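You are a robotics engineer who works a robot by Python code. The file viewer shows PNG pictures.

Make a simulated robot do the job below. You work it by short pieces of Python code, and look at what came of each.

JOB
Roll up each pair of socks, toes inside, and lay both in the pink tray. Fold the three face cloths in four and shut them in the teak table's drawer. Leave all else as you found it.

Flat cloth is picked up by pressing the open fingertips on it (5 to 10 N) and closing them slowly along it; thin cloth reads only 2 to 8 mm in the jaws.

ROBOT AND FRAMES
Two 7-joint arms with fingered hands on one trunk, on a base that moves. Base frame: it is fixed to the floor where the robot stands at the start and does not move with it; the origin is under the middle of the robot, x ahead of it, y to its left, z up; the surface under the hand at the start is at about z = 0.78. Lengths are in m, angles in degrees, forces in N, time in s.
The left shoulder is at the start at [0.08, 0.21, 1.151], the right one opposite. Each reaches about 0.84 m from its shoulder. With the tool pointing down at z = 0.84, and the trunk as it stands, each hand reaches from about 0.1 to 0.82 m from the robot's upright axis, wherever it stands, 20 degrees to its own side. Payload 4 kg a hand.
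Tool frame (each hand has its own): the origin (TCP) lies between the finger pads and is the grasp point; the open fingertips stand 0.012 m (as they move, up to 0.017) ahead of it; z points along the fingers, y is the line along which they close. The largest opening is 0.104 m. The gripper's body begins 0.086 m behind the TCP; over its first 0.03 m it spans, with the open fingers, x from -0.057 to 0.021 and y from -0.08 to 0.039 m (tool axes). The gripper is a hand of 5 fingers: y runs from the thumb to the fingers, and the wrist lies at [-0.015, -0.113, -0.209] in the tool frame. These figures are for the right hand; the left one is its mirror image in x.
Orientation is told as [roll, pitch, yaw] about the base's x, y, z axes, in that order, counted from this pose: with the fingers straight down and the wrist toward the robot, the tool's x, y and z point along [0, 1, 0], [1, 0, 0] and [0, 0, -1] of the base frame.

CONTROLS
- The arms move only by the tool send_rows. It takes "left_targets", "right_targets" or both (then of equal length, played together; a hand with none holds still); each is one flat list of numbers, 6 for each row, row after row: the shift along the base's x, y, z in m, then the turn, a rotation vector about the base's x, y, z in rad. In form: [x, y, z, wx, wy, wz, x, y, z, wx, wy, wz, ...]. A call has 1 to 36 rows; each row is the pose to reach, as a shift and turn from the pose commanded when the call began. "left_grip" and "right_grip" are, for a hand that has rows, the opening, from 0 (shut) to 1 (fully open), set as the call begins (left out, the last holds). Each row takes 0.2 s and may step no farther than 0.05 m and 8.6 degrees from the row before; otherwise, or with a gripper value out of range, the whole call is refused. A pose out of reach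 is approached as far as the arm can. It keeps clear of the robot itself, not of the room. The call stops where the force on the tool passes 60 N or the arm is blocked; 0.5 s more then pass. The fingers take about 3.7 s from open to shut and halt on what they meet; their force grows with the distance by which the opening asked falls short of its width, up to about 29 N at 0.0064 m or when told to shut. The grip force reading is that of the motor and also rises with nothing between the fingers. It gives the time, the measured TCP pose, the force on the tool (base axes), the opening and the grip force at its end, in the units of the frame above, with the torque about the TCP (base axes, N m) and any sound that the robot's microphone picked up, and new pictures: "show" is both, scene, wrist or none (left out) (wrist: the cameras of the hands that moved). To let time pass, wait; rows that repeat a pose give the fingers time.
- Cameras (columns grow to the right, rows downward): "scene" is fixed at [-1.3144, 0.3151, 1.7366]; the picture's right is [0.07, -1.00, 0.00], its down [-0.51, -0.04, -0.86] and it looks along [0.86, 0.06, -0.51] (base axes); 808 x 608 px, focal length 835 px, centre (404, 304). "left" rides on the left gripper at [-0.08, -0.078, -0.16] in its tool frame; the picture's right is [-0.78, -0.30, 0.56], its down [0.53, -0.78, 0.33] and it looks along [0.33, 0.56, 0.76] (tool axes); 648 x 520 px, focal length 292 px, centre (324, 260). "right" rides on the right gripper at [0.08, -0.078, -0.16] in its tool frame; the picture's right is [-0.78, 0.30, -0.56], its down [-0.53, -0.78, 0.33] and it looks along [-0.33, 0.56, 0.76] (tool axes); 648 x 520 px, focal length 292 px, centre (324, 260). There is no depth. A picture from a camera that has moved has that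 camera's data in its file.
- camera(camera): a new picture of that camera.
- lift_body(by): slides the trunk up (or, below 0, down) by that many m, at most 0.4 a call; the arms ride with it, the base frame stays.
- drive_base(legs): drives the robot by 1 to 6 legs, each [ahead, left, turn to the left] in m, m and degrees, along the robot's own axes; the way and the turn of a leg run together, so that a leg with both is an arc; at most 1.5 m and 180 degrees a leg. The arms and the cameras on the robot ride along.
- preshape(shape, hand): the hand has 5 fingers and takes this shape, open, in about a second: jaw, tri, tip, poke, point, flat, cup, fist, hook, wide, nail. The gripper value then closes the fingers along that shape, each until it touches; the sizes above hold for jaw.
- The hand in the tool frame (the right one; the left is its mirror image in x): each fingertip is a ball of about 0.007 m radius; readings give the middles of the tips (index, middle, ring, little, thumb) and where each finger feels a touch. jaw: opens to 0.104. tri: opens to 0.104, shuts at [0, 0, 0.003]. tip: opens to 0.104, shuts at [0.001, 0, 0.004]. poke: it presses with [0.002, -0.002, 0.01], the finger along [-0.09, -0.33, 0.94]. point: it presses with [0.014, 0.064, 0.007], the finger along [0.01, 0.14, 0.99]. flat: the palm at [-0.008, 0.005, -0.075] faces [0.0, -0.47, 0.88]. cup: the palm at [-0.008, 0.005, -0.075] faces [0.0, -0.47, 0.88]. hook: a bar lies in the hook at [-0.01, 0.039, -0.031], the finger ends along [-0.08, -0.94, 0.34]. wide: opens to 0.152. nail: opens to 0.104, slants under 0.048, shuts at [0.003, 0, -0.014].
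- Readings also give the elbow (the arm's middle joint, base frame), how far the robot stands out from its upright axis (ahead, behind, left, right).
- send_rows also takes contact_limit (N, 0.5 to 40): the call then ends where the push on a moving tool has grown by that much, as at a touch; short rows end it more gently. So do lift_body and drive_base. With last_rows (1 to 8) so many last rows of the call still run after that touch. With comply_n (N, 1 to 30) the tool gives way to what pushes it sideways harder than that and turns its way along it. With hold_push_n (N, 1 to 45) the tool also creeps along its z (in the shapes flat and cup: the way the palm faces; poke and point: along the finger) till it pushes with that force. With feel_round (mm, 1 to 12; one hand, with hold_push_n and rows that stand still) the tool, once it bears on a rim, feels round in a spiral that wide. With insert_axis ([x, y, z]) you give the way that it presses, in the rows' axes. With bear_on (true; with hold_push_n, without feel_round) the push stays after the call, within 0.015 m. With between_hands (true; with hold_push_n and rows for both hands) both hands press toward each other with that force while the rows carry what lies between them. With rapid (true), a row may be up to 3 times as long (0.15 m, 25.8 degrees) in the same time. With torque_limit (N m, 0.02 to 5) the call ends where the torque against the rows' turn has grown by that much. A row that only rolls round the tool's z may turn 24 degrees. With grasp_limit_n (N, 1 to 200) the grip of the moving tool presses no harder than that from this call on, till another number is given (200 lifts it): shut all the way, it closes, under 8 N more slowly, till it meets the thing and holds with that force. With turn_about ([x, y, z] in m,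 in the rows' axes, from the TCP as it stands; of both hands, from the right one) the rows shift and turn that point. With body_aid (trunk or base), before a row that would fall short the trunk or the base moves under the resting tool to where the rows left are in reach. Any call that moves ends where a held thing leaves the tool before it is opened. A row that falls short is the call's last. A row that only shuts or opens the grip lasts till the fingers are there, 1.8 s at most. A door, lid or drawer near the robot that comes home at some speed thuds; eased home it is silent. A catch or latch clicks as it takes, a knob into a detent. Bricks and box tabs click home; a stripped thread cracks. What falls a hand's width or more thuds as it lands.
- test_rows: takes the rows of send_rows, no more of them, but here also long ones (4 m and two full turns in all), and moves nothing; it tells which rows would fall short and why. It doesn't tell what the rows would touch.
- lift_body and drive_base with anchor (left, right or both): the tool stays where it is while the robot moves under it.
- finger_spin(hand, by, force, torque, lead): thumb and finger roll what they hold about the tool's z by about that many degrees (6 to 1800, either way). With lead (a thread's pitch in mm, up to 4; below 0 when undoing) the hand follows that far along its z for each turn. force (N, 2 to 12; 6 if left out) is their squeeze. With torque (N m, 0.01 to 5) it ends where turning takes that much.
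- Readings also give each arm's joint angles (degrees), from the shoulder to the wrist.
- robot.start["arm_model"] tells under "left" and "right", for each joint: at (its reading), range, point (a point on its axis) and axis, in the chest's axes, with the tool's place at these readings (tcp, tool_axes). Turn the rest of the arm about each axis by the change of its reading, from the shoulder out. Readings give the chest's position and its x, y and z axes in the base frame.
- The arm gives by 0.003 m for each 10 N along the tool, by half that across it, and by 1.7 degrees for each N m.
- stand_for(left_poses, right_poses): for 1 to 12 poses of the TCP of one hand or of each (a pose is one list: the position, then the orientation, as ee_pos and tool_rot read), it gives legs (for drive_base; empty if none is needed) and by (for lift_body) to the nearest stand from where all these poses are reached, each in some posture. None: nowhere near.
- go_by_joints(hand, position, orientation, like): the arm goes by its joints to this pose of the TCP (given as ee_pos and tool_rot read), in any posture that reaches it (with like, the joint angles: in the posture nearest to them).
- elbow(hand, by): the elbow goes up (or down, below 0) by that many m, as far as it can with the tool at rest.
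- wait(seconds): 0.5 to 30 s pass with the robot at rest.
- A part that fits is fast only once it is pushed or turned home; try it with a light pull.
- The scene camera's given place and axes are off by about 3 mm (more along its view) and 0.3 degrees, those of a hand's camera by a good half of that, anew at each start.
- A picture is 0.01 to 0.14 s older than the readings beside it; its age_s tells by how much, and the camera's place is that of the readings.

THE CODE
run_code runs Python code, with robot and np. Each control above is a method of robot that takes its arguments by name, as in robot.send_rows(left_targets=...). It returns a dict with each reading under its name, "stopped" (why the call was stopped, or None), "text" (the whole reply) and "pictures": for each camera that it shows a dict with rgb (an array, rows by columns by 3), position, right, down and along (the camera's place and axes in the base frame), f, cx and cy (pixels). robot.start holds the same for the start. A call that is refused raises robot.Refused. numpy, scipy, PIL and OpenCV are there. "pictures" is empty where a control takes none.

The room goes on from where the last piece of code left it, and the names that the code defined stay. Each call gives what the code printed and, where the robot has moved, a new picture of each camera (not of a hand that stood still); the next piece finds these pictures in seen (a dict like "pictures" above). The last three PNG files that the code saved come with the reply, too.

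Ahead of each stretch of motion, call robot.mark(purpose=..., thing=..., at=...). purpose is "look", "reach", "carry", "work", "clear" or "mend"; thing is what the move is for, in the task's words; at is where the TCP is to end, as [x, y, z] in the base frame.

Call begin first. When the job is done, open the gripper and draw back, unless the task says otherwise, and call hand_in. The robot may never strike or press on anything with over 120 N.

Request:
begin()

```text
The code runs in /workdir/runs/start0.
clock: 0.0
left_ee_pos: [0.3027, 0.4279, 0.8758]
left_tool_rot: [0.0, 0.0, 0.0]
left_wrist_force: [0.0, 0.0, 0.0]
left_moment: [0.0, 0.0, 0.0]
left_width: 0.1037
left_grasp_force: 0.0
left_shape: jaw
left_fingertips: [[-0.0063, 0.0582, 0.0027], [0.0106, 0.0596, 0.0045], [0.0275, 0.0597, 0.0003], [0.0432, 0.0567, -0.0194], [0.0011, -0.0594, 0.0018]]
left_joint angles: [94.5, 18.2, -33.3, 120.3, 44.1, -107.6, -36.2]
left_elbow: [0.063, 0.287, 0.861]
right_ee_pos: [0.3576, 0.0495, 0.8027]
right_tool_rot: [-0.1, 0.2, 0.1]
right_wrist_force: [0.0, 0.0, 0.0]
right_moment: [0.0, 0.0, 0.0]
right_width: 0.1037
right_grasp_force: 0.0
right_shape: jaw
right_fingertips: [[0.0053, 0.0577, 0.0037], [-0.0109, 0.0598, 0.0036], [-0.0279, 0.0592, -0.0002], [-0.0439, 0.0574, -0.0183], [-0.0002, -0.0591, 0.002]]
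right_joint angles: [-48.2, 11.4, -8.9, 107.1, -28.7, -95.7, 48.4]
right_elbow: [0.109, -0.182, 0.853]
trunk travel left (down, up): [-0.526, 0.314]
robot x, y, heading: [0.0015, -0.0008, -0.0]
stands out: [0.44, 0.27, 0.49, 0.3]
chest position: [0.0015, 0.0013, 1.1507]
chest axes: [[1.0, 0.0, -0.0013], [0.0, 1.0, -0.0011], [0.0013, 0.0011, 1.0]]
at 0 s; pictures: scene, right, left
```

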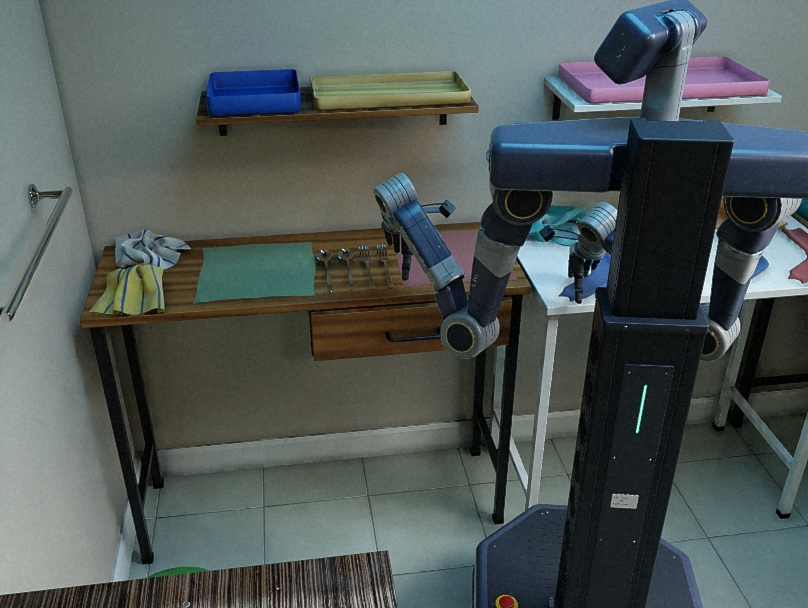

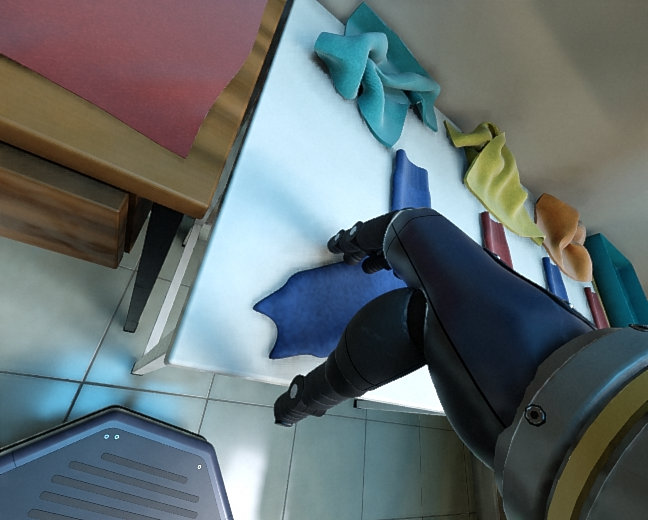

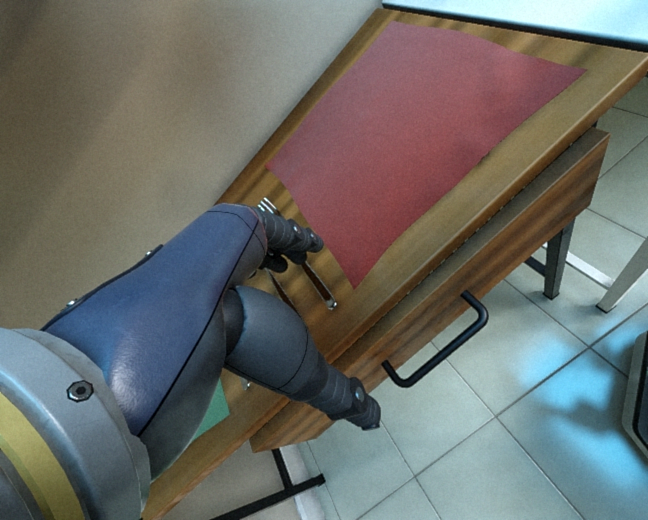

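```python
import numpy as np, cv2, json
from PIL import Image
S=robot.start
print(S.keys())
for k,v in S['pictures'].items():
    print(k,{a:b for a,b in v.items() if a!='rgb'})
print(json.dumps(S['arm_model']))
def crop(p,box,scale,name):
    im=Image.fromarray(p['rgb']).crop(box)
    im=im.resize((int(im.width*scale),int(im.height*scale)),Image.LANCZOS)
    im.save(name)
sc=S['pictures']['scene']
crop(sc,(60,190,560,380),3,'a.png')
crop(sc,(500,20,808,340),4,'b.png')
crop(S['pictures']['right'],(230,0,648,420),3,'c.png')
```

```text
dict_keys(['stopped', 'text', 'clock', 'left_ee_pos', 'left_tool_rot', 'left_wrist_force', 'left_moment', 'left_width', 'left_grasp_force', 'left_shape', 'left_fingertips', 'left_joint angles', 'left_elbow', 'right_ee_pos', 'right_tool_rot', 'right_wrist_force', 'right_moment', 'right_width', 'right_grasp_force', 'right_shape', 'right_fingertips', 'right_joint angles', 'right_elbow', 'trunk travel left (down, up)', 'robot x, y, heading', 'stands out', 'chest position', 'chest axes', 'pictures', 'arm_model'])
scene {'position': array([-1.3144,  0.3151,  1.7366]), 'right': array([ 0.0738, -0.9973,  0.    ]), 'down': array([-0.5108, -0.0378, -0.8589]), 'along': array([ 0.8565,  0.0634, -0.5122]), 'f': 835.2, 'cx': 404.0, 'cy': 304.0, 'age_s': 0.073}
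right {'position': array([0.281 , 0.1291, 0.9626]), 'right': array([ 0.2983, -0.7755,  0.5564]), 'down': array([-0.7777, -0.5354, -0.3293]), 'along': array([ 0.5532, -0.3345, -0.7629]), 'f': 291.7, 'cx': 324.0, 'cy': 260.0, 'age_s': 0.035}
left {'position': array([0.2264, 0.3484, 1.0362]), 'right': array([-0.2972, -0.7756, -0.5568]), 'down': array([-0.7757,  0.5362, -0.3328]), 'along': array([ 0.5568,  0.3331, -0.761 ]), 'f': 291.7, 'cx': 324.0, 'cy': 260.0, 'age_s': 0.048}
{"left": {"at": [94.48, 18.22, -33.31, 120.31, 44.14, -107.6, -36.24], "range": [[-107.0, 107.0], [-66.0, 124.0], [-147.0, 147.0], [2.0, 147.0], [-164.0, 164.0], [-115.0, 115.0], [-172.0, 172.0]], "point": [[0.0784, 0.2086, 0.0704], [0.0785, 0.2087, 0.0004], [0.0764, 0.2368, -0.085], [0.0619, 0.2859, -0.2897], [0.0987, 0.326, -0.2082], [0.1865, 0.4407, -0.0641], [0.2288, 0.4408, -0.1199]], "axis": [[-0.0013, -0.0011, 1.0], [0.9969, 0.0782, 0.0014], [0.0232, -0.3128, 0.9495], [0.8742, -0.4545, -0.1711], [-0.4305, -0.5622, -0.7061], [0.4709, -0.8073, 0.3557], [-0.6038, -0.0009, 0.7971]], "slides": [false, false, false, false, false, false, false], "tcp": [0.3005, 0.426, -0.2731], "tool_axes": [[0.0004, 1.0, 0.0015], [1.0, -0.0004, 0.0025], [0.0025, 0.0015, -1.0]]}, "right": {"at": [-48.16, 11.38, -8.92, 107.11, -28.65, -95.67, 48.4], "range": [[-107.0, 107.0], [-66.0, 124.0], [-147.0, 147.0], [2.0, 147.0], [-164.0, 164.0], [-115.0, 115.0], [-172.0, 172.0]], "point": [[0.0784, -0.2114, 0.07], [0.0785, -0.2113, 0.0], [0.0905, -0.198, -0.0882], [0.1078, -0.1834, -0.298], [0.147, -0.1196, -0.2347], [0.2425, 0.0323, -0.1375], [0.2845, 0.0325, -0.1935]], "axis": [[0.0013, 0.0011, -1.0], [0.745, -0.6671, 0.0002], [0.1329, 0.1481, -0.98], [0.8373, -0.5458, 0.0311], [0.4677, 0.7446, 0.4763], [0.5991, -0.6632, 0.4486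], [0.6006, 0.0016, -0.7996]], "slides": [false, false, false, false, false, false, false], "tcp": [0.3556, 0.0477, -0.3469], "tool_axes": [[-0.0017, 1.0, 0.0007], [1.0, 0.0017, -0.0016], [-0.0016, 0.0007, -1.0]]}}
at 0 s; pictures: a.png, b.png, c.png
```

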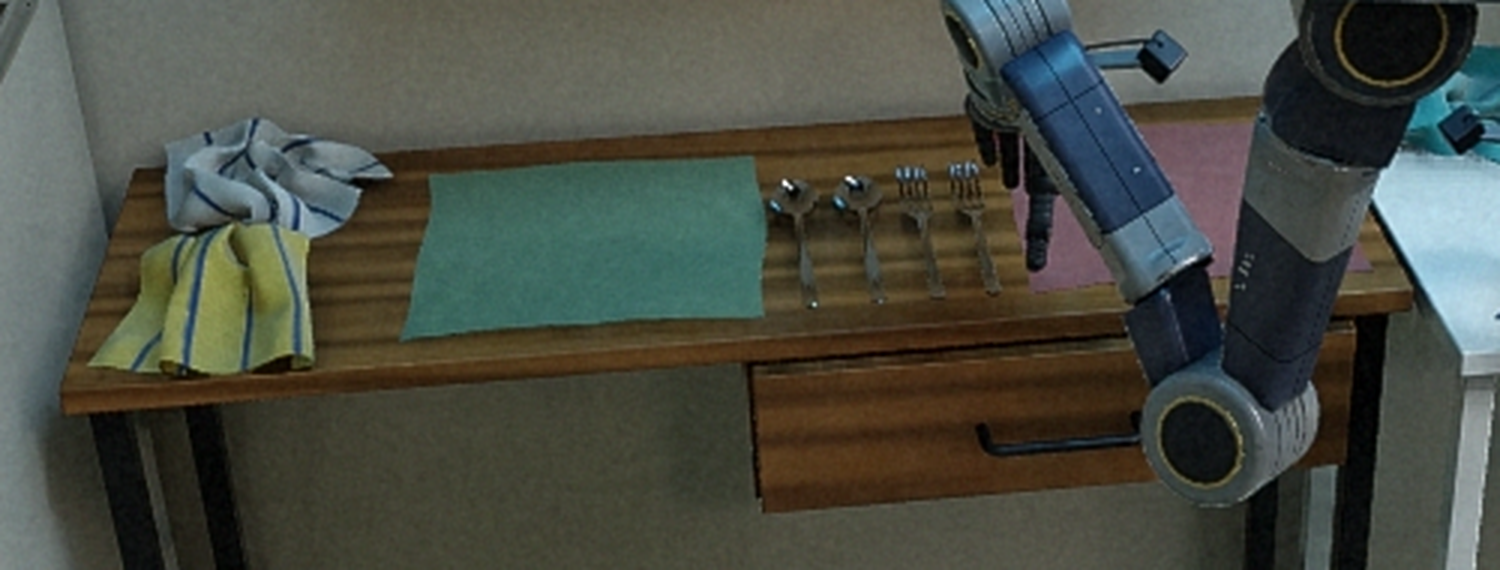

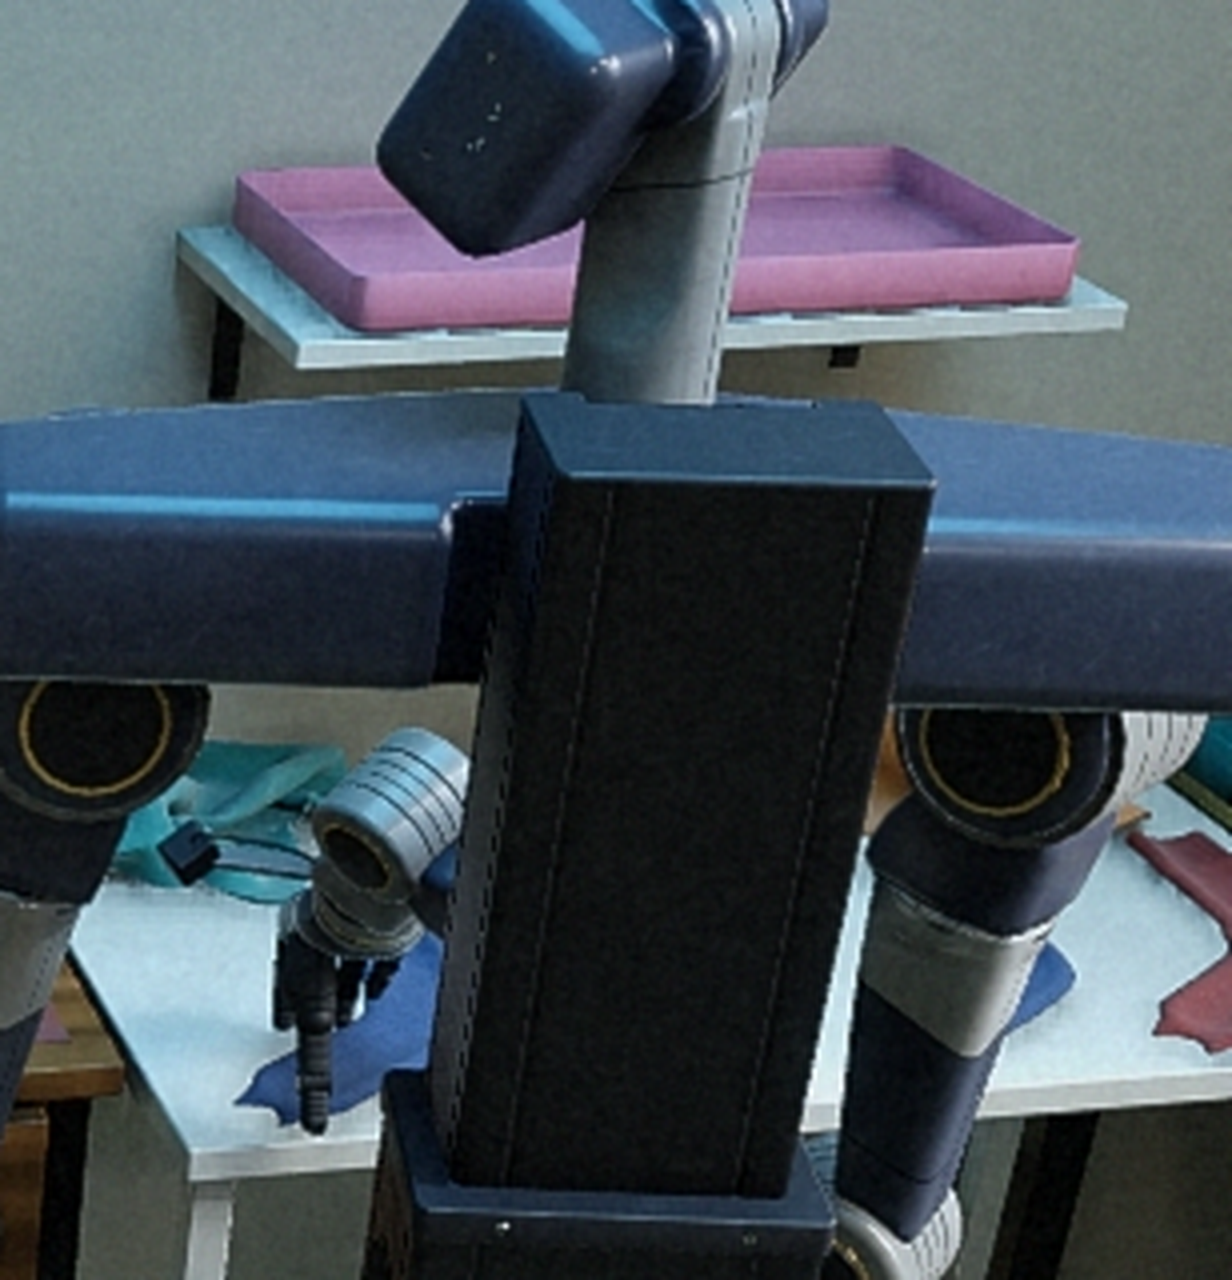

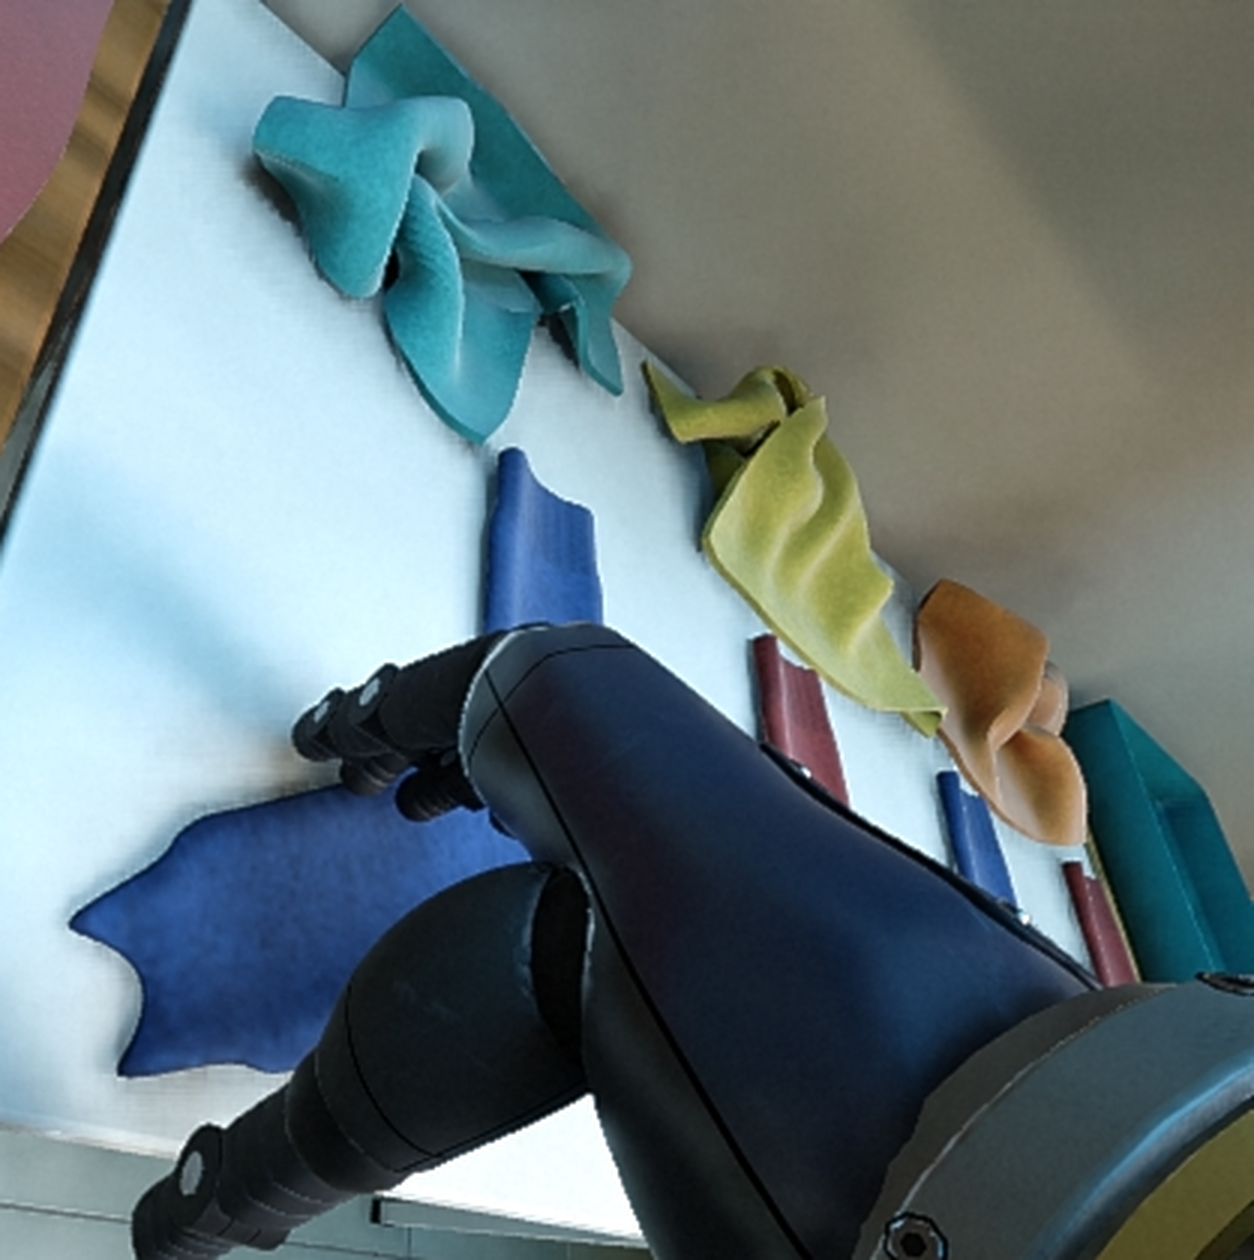

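```python
from scipy.spatial.transform import Rotation as Rot, Slerp
def ray(p,u,v):
    d=np.array(p['along'])+(u-p['cx'])/p['f']*np.array(p['right'])+(v-p['cy'])/p['f']*np.array(p['down'])
    return np.array(p['position']),d/np.linalg.norm(d)
def bp(p,u,v,z=0.78,ax=2):
    o,d=ray(p,u,v); t=(z-o[ax])/d[ax]; return o+t*d
def proj(p,X):
    X=np.array(X)-np.array(p['position'])
    a=X@np.array(p['along'])
    return np.stack([p['cx']+p['f']*(X@np.array(p['right']))/a,p['cy']+p['f']*(X@np.array(p['down']))/a],-1)
def tri(obs):
    A=np.zeros((3,3));b=np.zeros(3);rs=[]
    for p,u,v in obs:
        o,d=ray(p,u,v);M=np.eye(3)-np.outer(d,d);A+=M;b+=M@o;rs.append((o,M))
    X=np.linalg.solve(A,b)
    return X,[np.linalg.norm(M@(X-o)) for o,M in rs]
def ortho(p,xr,yr,z=0.78,res=0.001,name=None,grid=0.05,gain=1.0):
    xs=np.arange(xr[1],xr[0],-res);ys=np.arange(yr[1],yr[0],-res)
    X,Y=np.meshgrid(xs,ys,indexing='ij')
    P=np.stack([X,Y,np.full_like(X,z)],-1)
    a=(P-np.array(p['position']))@np.array(p['along'])
    uv=proj(p,P).astype(np.float32); uv[a<=0.01]=-100
    im=cv2.remap(np.ascontiguousarray(p['rgb']),uv[...,0]-0.5,uv[...,1]-0.5,cv2.INTER_CUBIC)
    im=np.clip(im.astype(float)*gain,0,255).astype(np.uint8)
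    if grid:
        ov=im.copy()
        for x in np.arange(np.ceil(xr[0]/grid)*grid,xr[1],grid):
            r=int(round((xr[1]-x)/res));cv2.line(ov,(0,r),(im.shape[1],r),(255,255,0),1)
        for y in np.arange(np.ceil(yr[0]/grid)*grid,yr[1],grid):
            c=int(round((yr[1]-y)/res));cv2.line(ov,(c,0),(c,im.shape[0]),(255,255,0),1)
        im=cv2.addWeighted(ov,0.35,im,0.65,0)
        for x in np.arange(np.ceil(xr[0]/grid)*grid,xr[1],grid):
            r=int(round((xr[1]-x)/res));cv2.putText(im,'%.2f'%x,(2,r-2),0,0.42,(255,0,0),1,cv2.LINE_AA)
        for y in np.arange(np.ceil(yr[0]/grid)*grid,yr[1],grid):
            c=int(round((yr[1]-y)/res));cv2.putText(im,'%.2f'%y,(c+2,12),0,0.42,(255,0,0),1,cv2.LINE_AA)
    if name: Image.fromarray(im).save(name)
    return im
np.set_printoptions(precision=4,suppress=True,linewidth=160)
P0=S['pictures']
ortho(P0['scene'],(0.15,0.85),(-0.9,1.35),res=0.0015,name='a.png',grid=0.1,gain=1.3)
ortho(P0['right'],(0.15,0.85),(-0.9,0.4),res=0.001,name='b.png')
ortho(P0['left'],(0.15,0.85),(0.0,0.9),res=0.001,name='c.png')
# teak corner
print(tri([(P0['right'],207,207),(P0['scene'],530.5,288)]))
print(tri([(P0['right'],185,158),(P0['left'],585,70),(P0['scene'],518,280)]))
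print(tri([(P0['right'],253,307),(P0['scene'],559,295.5)]))
print(tri([(P0['right'],168,362),(P0['scene'],547.5,308)]))
```

```text
(array([0.4028, 0.1449, 0.7664]), [np.float64(0.00012184522335537977), np.float64(0.00012184522335539024)])
(array([0.4211, 0.1739, 0.7776]), [np.float64(0.0014108378209123807), np.float64(0.002321029329697181), np.float64(0.000982484173408981)])
(array([0.3493, 0.0845, 0.7798]), [np.float64(2.72794408292517e-05), np.float64(2.7279440829239934e-05)])
(array([0.3005, 0.1128, 0.7746]), [np.float64(0.0008139445935109037), np.float64(0.0008139445935109566)])
at 0 s; pictures: a.png, b.png, c.png
```

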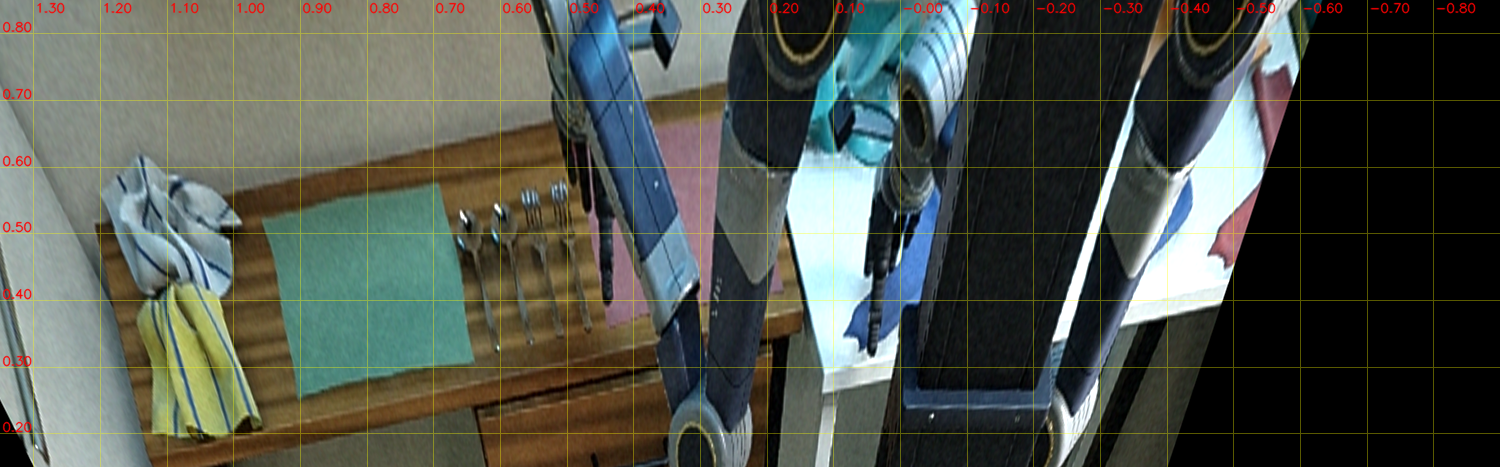

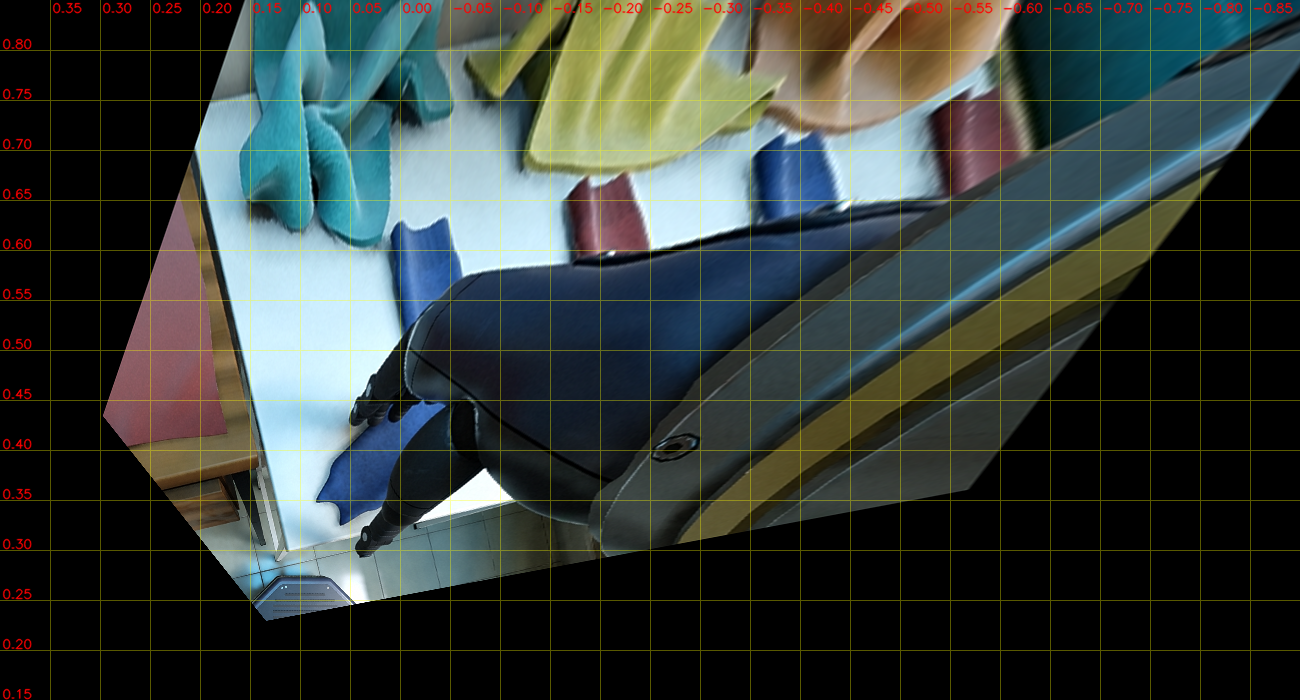

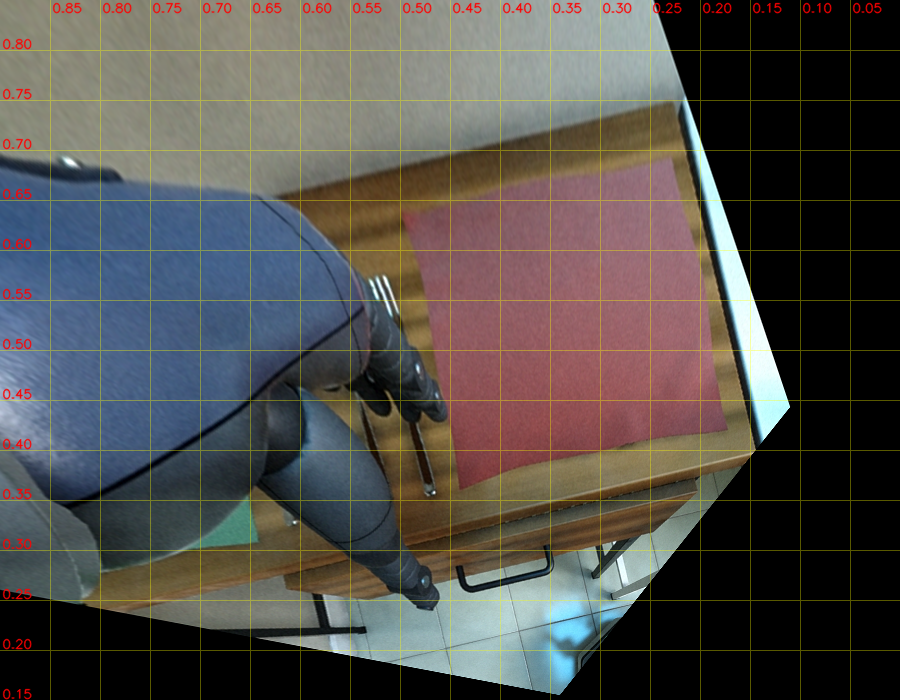

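```python
sc=P0['scene'];L0=P0['left'];R0c=P0['right']
a=bp(sc,81,318,0.777);b=bp(sc,530.5,287,0.777);print(a,b,np.degrees(np.arctan2(b[0]-a[0],a[1]-b[1])))
a=bp(sc,547.5,308,0.777);b=bp(sc,807,288.5,0.777);print(a,b,np.degrees(np.arctan2(b[0]-a[0],a[1]-b[1])))
a=bp(R0c,168,362,0.777);b=bp(R0c,440,412,0.777);print(a,b,np.degrees(np.arctan2(b[0]-a[0],a[1]-b[1])))
TH=np.radians(12.7)
RT=Rot.from_rotvec([0,0,TH]).as_matrix()
def T(p): return np.array(p)@RT     # base->table
def B(p): return np.array(p)@RT.T   # table->base
def tcam(p):
    q=dict(p)
    for k in ['position','right','down','along']: q[k]=T(p[k])
    return q
ts=tcam(sc);tr=tcam(R0c);tl=tcam(L0)
print('white corner',bp(tr,168,362,.777),'back',bp(tr,317,2,.777),bp(tr,436,108,.777))
print('teak back',bp(tl,378,9,.777),bp(ts,105,246,.777), 'front',bp(ts,81,318,0.777),bp(ts,530.5,287,0.777))
def px(x,y): return 500+x/4,20+y/4
w=0.78
sb=bp(ts,*px(178,232),w,0);print('shelf back left',sb)
print('shelf front left',bp(ts,*px(298,347),sb[2]),'front right',bp(ts,*px(1126,305),sb[2]))
print('tray bottom FL',bp(ts,*px(362,331),sb[2]),'FR',bp(ts,*px(1072,297),sb[2]),'BL',bp(ts,*px(234,222),sb[2]))
f=bp(ts,*px(362,331),sb[2]);print('tray top FL',bp(ts,*px(362,277),f[0],0))
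print('bracket',bp(ts,*px(222,398),w,0),bp(ts,*px(845,365),w,0))
# drawer
print('handle L',tri([(tl,404,384),(ts,391,340)]))
print('handle L root',tri([(tl,385,363),(ts,387,332.5)]))
print('drawer front top-left',tri([(tl,250,440),(ts,312,315)]))
print('drawer front top-right',tri([(tl,611,134),(tr,128,196),(ts,511,300)]))
print('drawer front bot-right',tri([(tr,116,268),(ts,508,344)]))
```

```text
[0.1788 1.1323 0.777 ] [0.3888 0.1466 0.777 ] 12.028533653424018
[0.2965 0.1141 0.777 ] [ 0.429  -0.4915  0.777 ] 12.340970567645387
[0.3002 0.1122 0.777 ] [ 0.3504 -0.1108  0.777 ] 12.674468786984795
white corner [0.3175 0.0435 0.777 ] back [0.7764 0.0192 0.777 ] [ 0.7787 -0.2211  0.777 ]
teak back [0.7824 0.0558 0.777 ] [0.7747 1.068  0.777 ] front [0.4233 1.0653 0.777 ] [0.4115 0.0575 0.777 ]
shelf back left [ 0.78   -0.0527  1.1568]
shelf front left [ 0.5469 -0.0524  1.1568] front right [ 0.5521 -0.5538  1.1568]
tray bottom FL [ 0.5699 -0.0978  1.1568] FR [ 0.5713 -0.5308  1.1568] BL [ 0.7965 -0.0939  1.1568]
tray top FL [ 0.5699 -0.0941  1.188 ]
bracket [ 0.78   -0.0914  1.049 ] [ 0.78   -0.5129  1.0506]
handle L (array([0.3692, 0.391 , 0.6897]), [np.float64(0.00017203280131511856), np.float64(0.00017203280131499322)])
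handle L root (array([0.3999, 0.3957, 0.6906]), [np.float64(0.0003760762431746208), np.float64(0.0003760762431745456)])
drawer front top-left (array([0.4132, 0.5669, 0.7487]), [np.float64(0.003213305808260686), np.float64(0.0032133058082608116)])
drawer front top-right (array([0.4107, 0.1003, 0.7493]), [np.float64(0.005295328463192519), np.float64(0.006553539766050029), np.float64(0.0034479685305693884)])
drawer front bot-right (array([0.4055, 0.102 , 0.6263]), [np.float64(0.0009124731468915272), np.float64(0.0009124731468915613)])
at 0 s; pictures: none, as the robot has not moved
```

```python
TH=np.radians(12.4)
RT=Rot.from_rotvec([0,0,TH]).as_matrix()
R0=np.array([[0,1,0],[1,0,0],[0,0,-1.]]).T
last=dict(S); HIST=[]
def upd(r):
    global last
    last=dict(last); last.update({k:v for k,v in r.items() if k!='pictures'})
    for k,p in (r.get('pictures') or {}).items(): HIST.append((k,last.get('clock'),tcam(p)))
    return r
def cur(h):
    p=T(last[h+'_ee_pos']); R=RT.T@Rot.from_euler('xyz',last[h+'_tool_rot'],degrees=True).as_matrix()@R0
    return p,R
def ori(yaw=0,pitch=0,roll=0):
    # table frame; pitch>0: fingertips swing forward (wrist goes back); roll about the heading axis
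    return Rot.from_euler('ZYX',[yaw,-pitch,roll],degrees=True).as_matrix()@R0
def ypr(R):
    e=Rot.from_matrix(R@R0.T).as_euler('ZYX',degrees=True); return np.array([e[0],-e[1],e[2]])
def st():
    print('t',last['clock'],'stopped',last.get('stopped'),'base',T(list(last['robot x, y, heading'][:2])+[0])[:2],last['robot x, y, heading'][2],'chest z',last['chest position'][2])
    for h in ['left','right']:
        p,R=cur(h)
        print(h,p,ypr(R).round(1),'F',T(last[h+'_wrist_force']).round(1),'w',last[h+'_width'],'gf',last[h+'_grasp_force'],last[h+'_shape'],'q',last[h+'_joint angles'],'elb',T(last[h+'_elbow']).round(3))
AM=S['arm_model']
def fk(h,q,full=False):
    m=AM[h];R=np.eye(3);t=np.zeros(3);pts=[];axs=[]
    for i in range(7):
        a=np.array(m['axis'][i]);a=a/np.linalg.norm(a);p=np.array(m['point'][i])
        pts.append(R@p+t);axs.append(R@a)
        Ri=Rot.from_rotvec(a*np.radians(q[i]-m['at'][i])).as_matrix()
        t=t+R@(p-Ri@p);R=R@Ri
    P=R@np.array(m['tcp'])+t;Rt=R@np.array(m['tool_axes']).T
    return (P,Rt,np.array(pts),np.array(axs)) if full else (P,Rt)
print(fk('right',AM['right']['at']))
print(fk('right',[0,0,0,0,0,0,0],True))
print(fk('left',[0,0,0,0,0,0,0],True))
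st()
```

```text
(array([ 0.3556,  0.0477, -0.3469]), array([[-0.0017,  1.    , -0.0016],
       [ 1.    ,  0.0017,  0.0007],
       [ 0.0007, -0.0016, -1.    ]]))
(array([ 0.0444, -0.1954, -0.8355]), array([[ 0.0001,  0.7995, -0.6007],
       [ 1.    ,  0.0005,  0.0009],
       [ 0.001 , -0.6007, -0.7995]]), array([[ 0.0784, -0.2114,  0.07  ],
       [ 0.0785, -0.2113,  0.    ],
       [ 0.0786, -0.2113, -0.09  ],
       [ 0.0589, -0.211 , -0.3001],
       [ 0.079 , -0.2109, -0.3961],
       [ 0.0793, -0.2107, -0.6001],
       [ 0.0794, -0.2106, -0.6701]]), array([[ 0.0013,  0.0011, -1.    ],
       [-0.    , -1.    , -0.0011],
       [ 0.0013,  0.0011, -1.    ],
       [-0.    , -1.    , -0.0011],
       [ 0.0015,  0.0011, -1.    ],
       [-0.0001, -1.    , -0.0011],
       [ 0.0015,  0.0011, -1.    ]]))
(array([ 0.0444,  0.1946, -0.835 ]), array([[-0.0001,  0.7994, -0.6008],
       [ 1.    ,  0.0007,  0.0008],
       [ 0.0011, -0.6008, -0.7994]]), array([[ 0.0784,  0.2086,  0.0704],
       [ 0.0785,  0.2087,  0.0004],
       [ 0.0786,  0.2088, -0.0895],
       [ 0.059 ,  0.209 , -0.2996],
       [ 0.0791,  0.2091, -0.3955],
       [ 0.0794,  0.2093, -0.5996],
       [ 0.0796,  0.2094, -0.6696]]), array([[-0.0013, -0.0011,  1.    ],
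       [ 0.0001, -1.    , -0.0011],
       [-0.0014, -0.0011,  1.    ],
       [ 0.0001, -1.    , -0.0011],
       [-0.0013, -0.0011,  1.    ],
       [ 0.    , -1.    , -0.0011],
       [-0.0012, -0.001 ,  1.    ]]))
t 0.0 stopped None base [ 0.0013 -0.0011] -0.0 chest z 1.1507
left [0.3875 0.3529 0.8758] [-12.4  -0.    0. ] F [0. 0. 0.] w 0.1037 gf 0.0 jaw q [94.5, 18.2, -33.3, 120.3, 44.1, -107.6, -36.2] elb [0.123 0.267 0.861]
right [ 0.3599 -0.0284  0.8027] [-12.3  -0.2  -0.1] F [0. 0. 0.] w 0.1037 gf 0.0 jaw q [-48.2, 11.4, -8.9, 107.1, -28.7, -95.7, 48.4] elb [ 0.067 -0.201  0.853]
at 0 s; pictures: none, as the robot has not moved
```

```python
def mark(purpose,thing,at): robot.mark(purpose=purpose,thing=thing,at=[float(x) for x in B(at)])
def drive_to(u,v,head=0.0,**kw):
    x,y,hd=last['robot x, y, heading']
    tgt=B([u,v,0])[:2]; dth=(np.degrees(TH)+head-hd+180)%360-180
    d=tgt-np.array([x,y]); a=np.radians(hd+dth/2)
    leg=np.array([[np.cos(a),np.sin(a)],[-np.sin(a),np.cos(a)]])@d
    if abs(dth)>1e-3: leg=leg/np.sinc(np.radians(dth/2)/np.pi)
    return upd(robot.drive_base(legs=[[float(leg[0]),float(leg[1]),float(dth)]],**kw))
def snap(c):
    r=robot.camera(camera=c); upd(r); return tcam(r['pictures'][c])
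mark('reach','socks',[0.31,-0.35,0.95])
r=upd(robot.lift_body(by=0.15))
r=drive_to(-0.05,-0.40)
print(r['text']);st()
```

```text
clock: 5.4
left_ee_pos: [0.2406, 0.0802, 1.0258]
left_tool_rot: [-0.1, 0.1, 12.3]
left_wrist_force: [0.4, 0.5, -1.3]
left_moment: [0.09, -0.09, -0.16]
left_width: 0.1037
left_grasp_force: 0.2
left_shape: jaw
left_fingertips: [[-0.0063, 0.0582, 0.0027], [0.0106, 0.0596, 0.0045], [0.0275, 0.0597, 0.0003], [0.0432, 0.0567, -0.0194], [0.0011, -0.0594, 0.0018]]
left_joint angles: [94.6, 18.3, -33.5, 120.3, 44.2, -107.6, -36.2]
left_elbow: [0.036, -0.108, 1.01]
right_ee_pos: [0.3748, -0.2778, 0.9525]
right_tool_rot: [-0.1, 0.3, 12.4]
right_wrist_force: [-0.8, 2.1, -0.1]
right_moment: [-0.19, -0.21, -0.06]
right_width: 0.1037
right_grasp_force: 0.0
right_shape: jaw
right_fingertips: [[0.0053, 0.0577, 0.0037], [-0.0109, 0.0598, 0.0036], [-0.0279, 0.0592, -0.0002], [-0.0439, 0.0574, -0.0183], [-0.0002, -0.0591, 0.002]]
right_joint angles: [-48.2, 11.4, -8.9, 107.1, -28.6, -95.7, 48.3]
right_elbow: [0.181, -0.557, 1.003]
trunk travel left (down, up): [-0.676, 0.164]
robot x, y, heading: [0.0351, -0.4016, 12.2]
stands out: [0.44, 0.27, 0.49, 0.3]
chest position: [0.0372, -0.4009, 1.3005]
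chest axes: [[0.977, 0.2132, -0.0012], [-0.2132, 0.977, -0.0003], [0.0011, 0.0006, 1.0]]
t 5.4 stopped None base [-0.052  -0.3998] 12.2 chest z 1.3005
left [0.2522 0.0267 1.0258] [-0.1 -0.1 -0.1] F [ 0.5  0.4 -1.3] w 0.1037 gf 0.2 jaw q [94.6, 18.3, -33.5, 120.3, 44.2, -107.6, -36.2] elb [ 0.012 -0.113  1.01 ]
right [ 0.3064 -0.3518  0.9525] [ 0.  -0.3 -0.1] F [-0.3  2.2 -0.1] w 0.1037 gf 0.0 jaw q [-48.2, 11.4, -8.9, 107.1, -28.6, -95.7, 48.3] elb [ 0.057 -0.583  1.003]
at 5 s; pictures: scene, right, left
```

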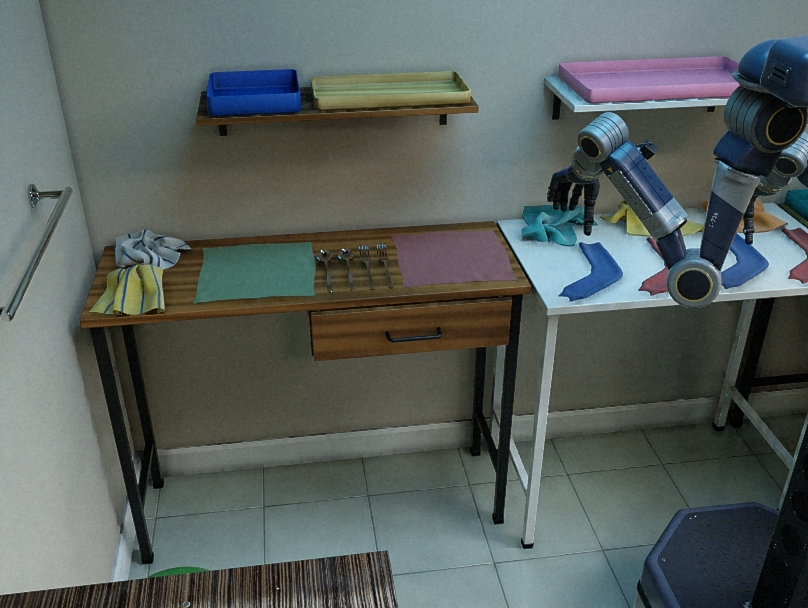

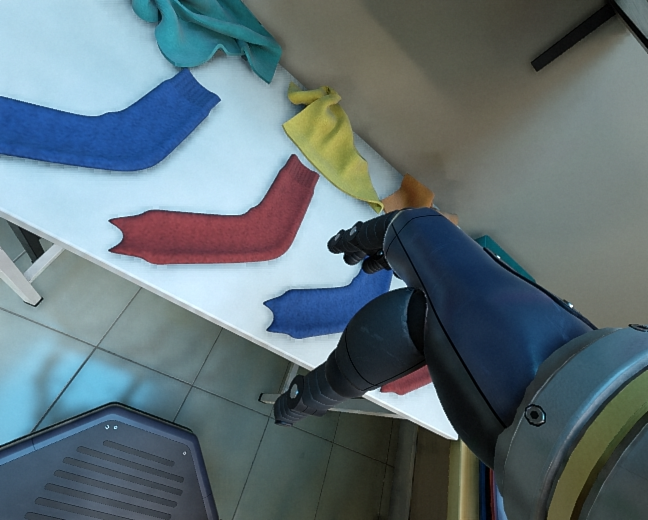

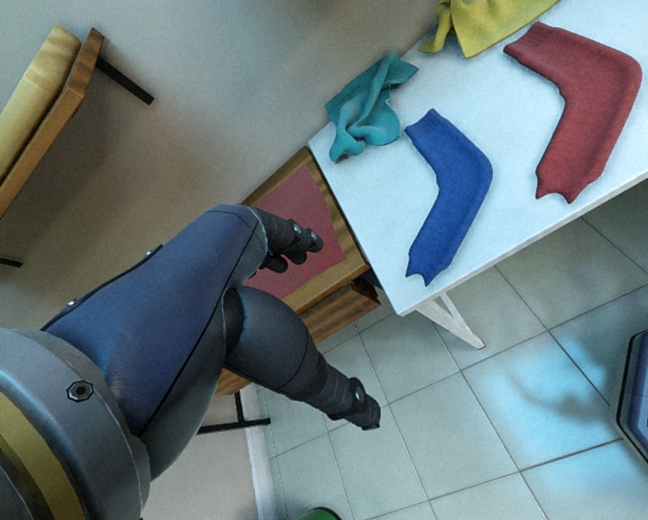

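```python
def sv(): return {k:tcam(v) for k,v in seen.items()}
C1=sv()
ortho(C1['right'],(0.28,0.82),(-0.95,0.1),z=0.78,res=0.0007,name='a.png')
ortho(C1['left'],(0.28,0.82),(-0.6,0.1),z=0.78,res=0.0006,name='b.png')
ortho(C1['scene'],(0.28,0.82),(-0.95,0.1),z=0.78,res=0.0007,name='c.png')
```

```text
at 5 s; pictures: a.png, b.png, c.png
```

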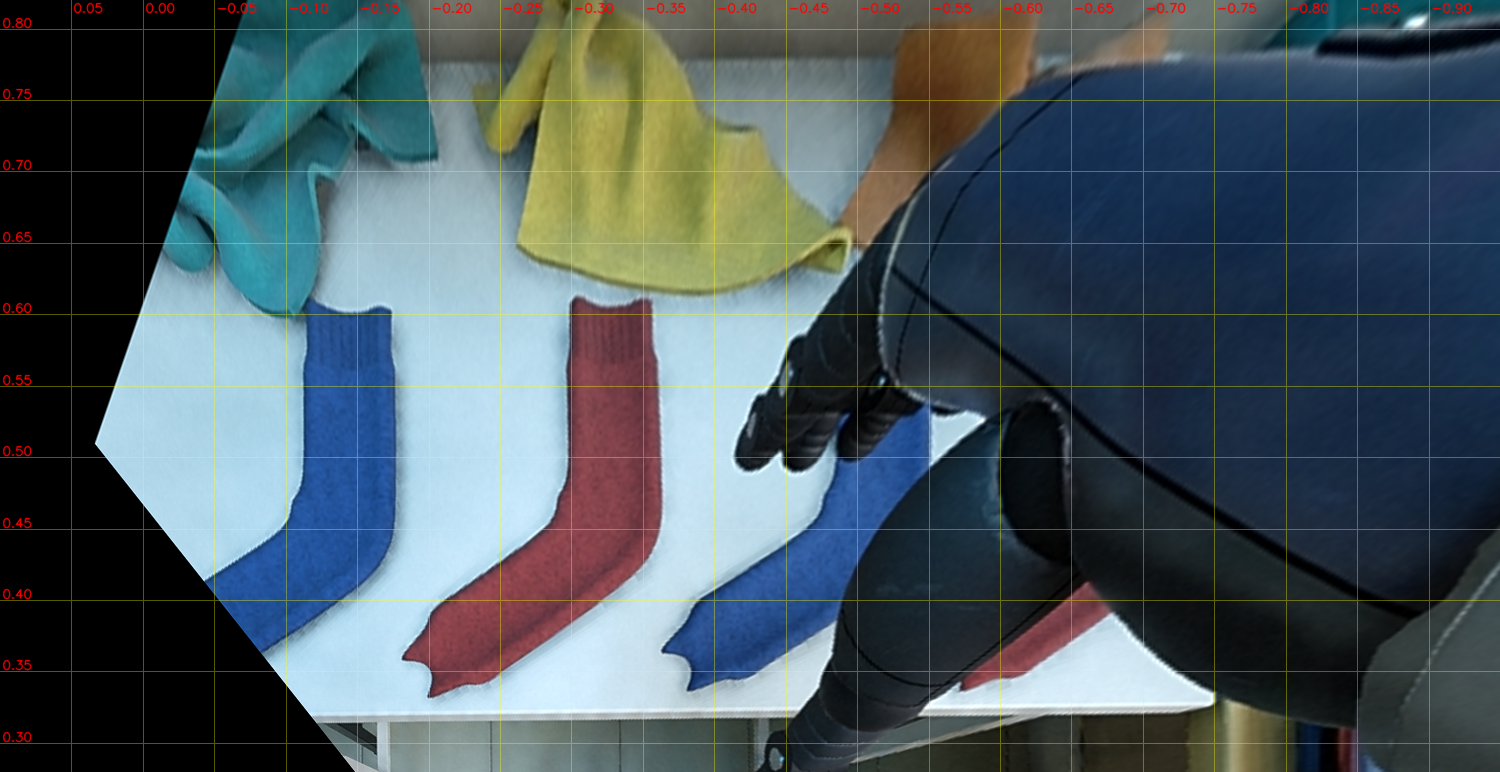

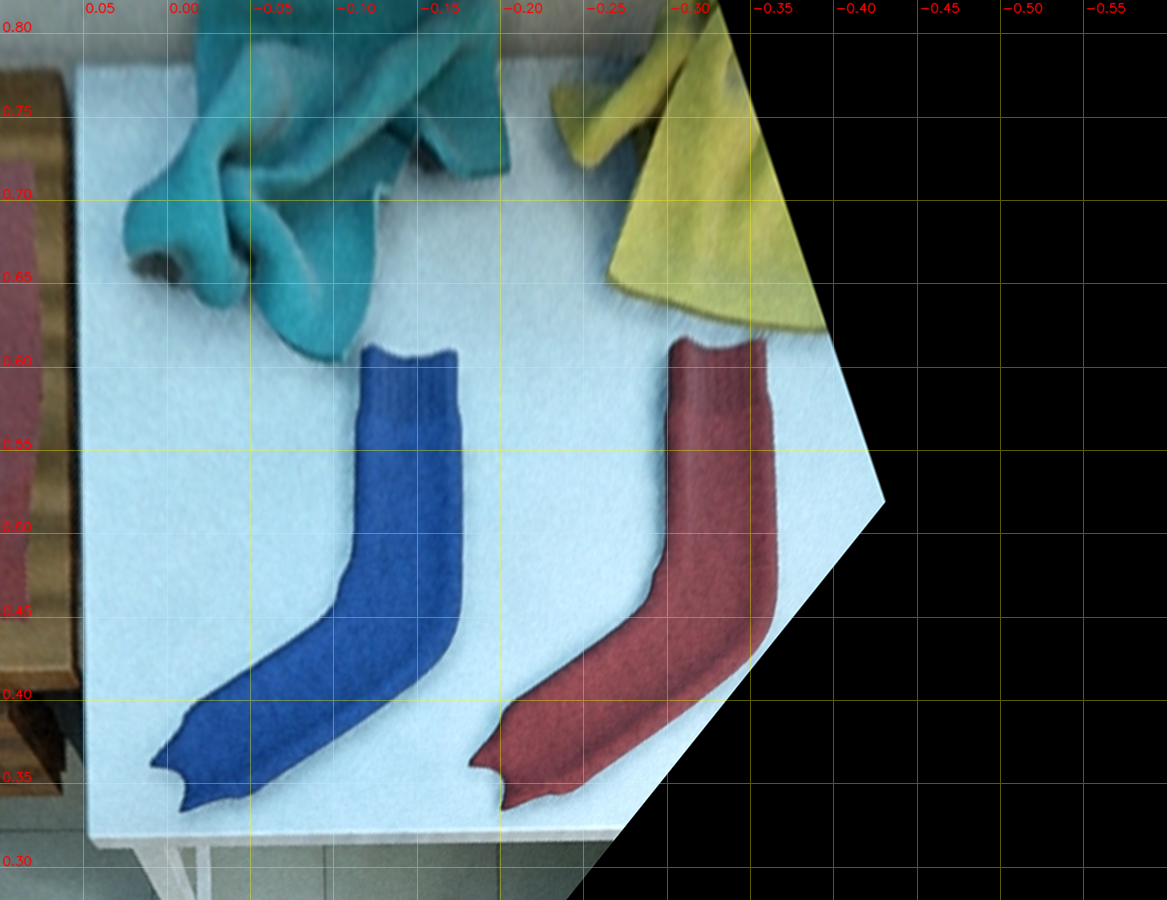

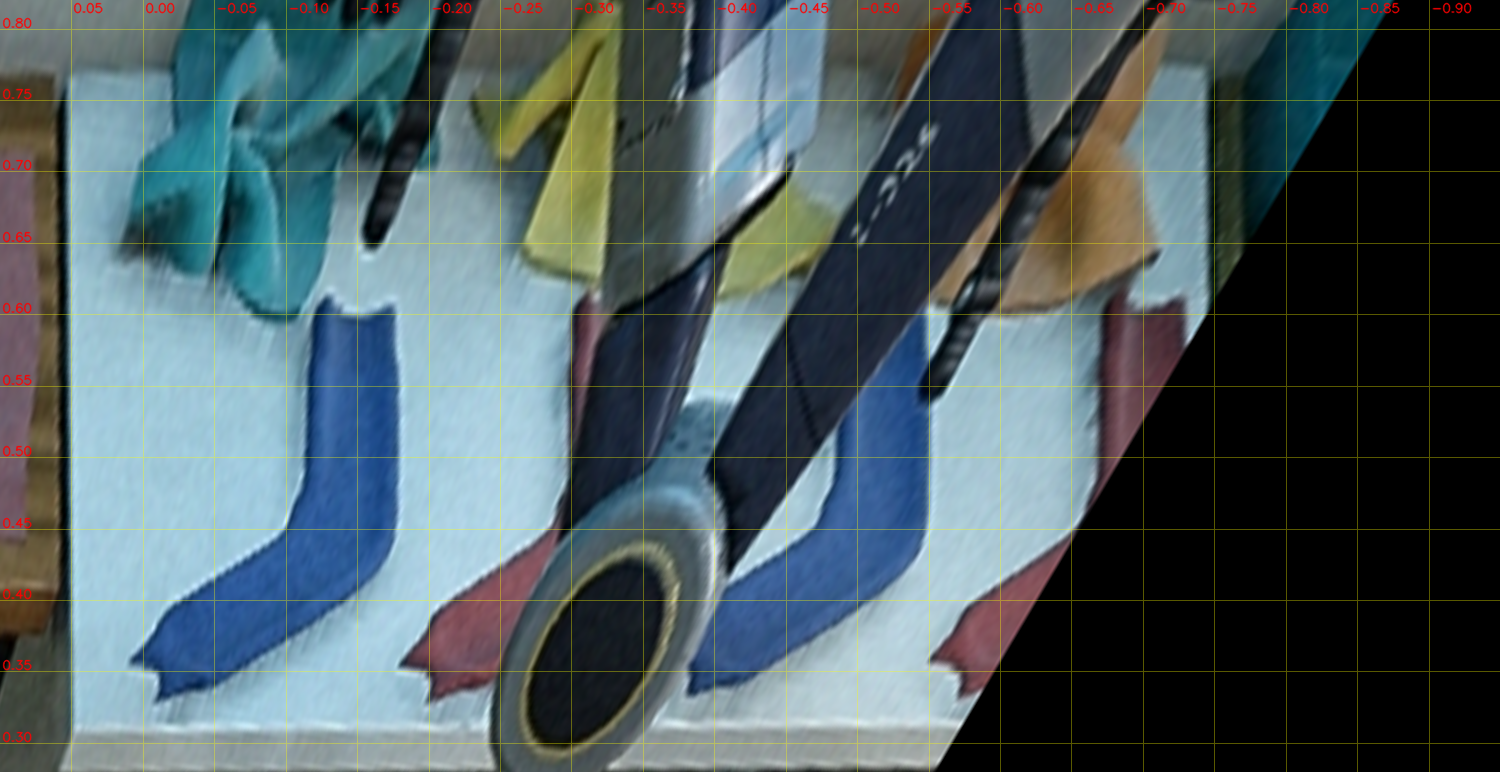

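```python
def zoom(p,box,scale,name,gamma=1.0,ticks=20):
    a=p['rgb'][box[1]:box[3],box[0]:box[2]]
    a=(255*(a/255.)**gamma).astype(np.uint8)
    im=cv2.resize(a,None,fx=scale,fy=scale,interpolation=cv2.INTER_CUBIC)
    if ticks:
        for x in range(int(np.ceil(box[0]/ticks))*ticks,box[2],ticks):
            c=int((x-box[0])*scale);cv2.line(im,(c,0),(c,8),(255,0,0),1);cv2.putText(im,str(x),(c+2,18),0,0.4,(255,0,0),1,cv2.LINE_AA)
            for y in range(int(np.ceil(box[1]/ticks))*ticks,box[3],ticks):
                cv2.circle(im,(c,int((y-box[1])*scale)),1,(255,0,0),-1)
        for y in range(int(np.ceil(box[1]/ticks))*ticks,box[3],ticks):
            c=int((y-box[1])*scale);cv2.line(im,(0,c),(8,c),(255,0,0),1);cv2.putText(im,str(y),(10,c+4),0,0.4,(255,0,0),1,cv2.LINE_AA)
    Image.fromarray(im).save(name)
zoom(C1['right'],(90,40,400,350),4.5,'a.png',0.7)
zoom(C1['scene'],(510,190,808,320),5,'b.png',0.7)
zoom(R0c,(240,130,460,370),5,'c.png',0.7)
```

```text
at 5 s; pictures: a.png, b.png, c.png
```

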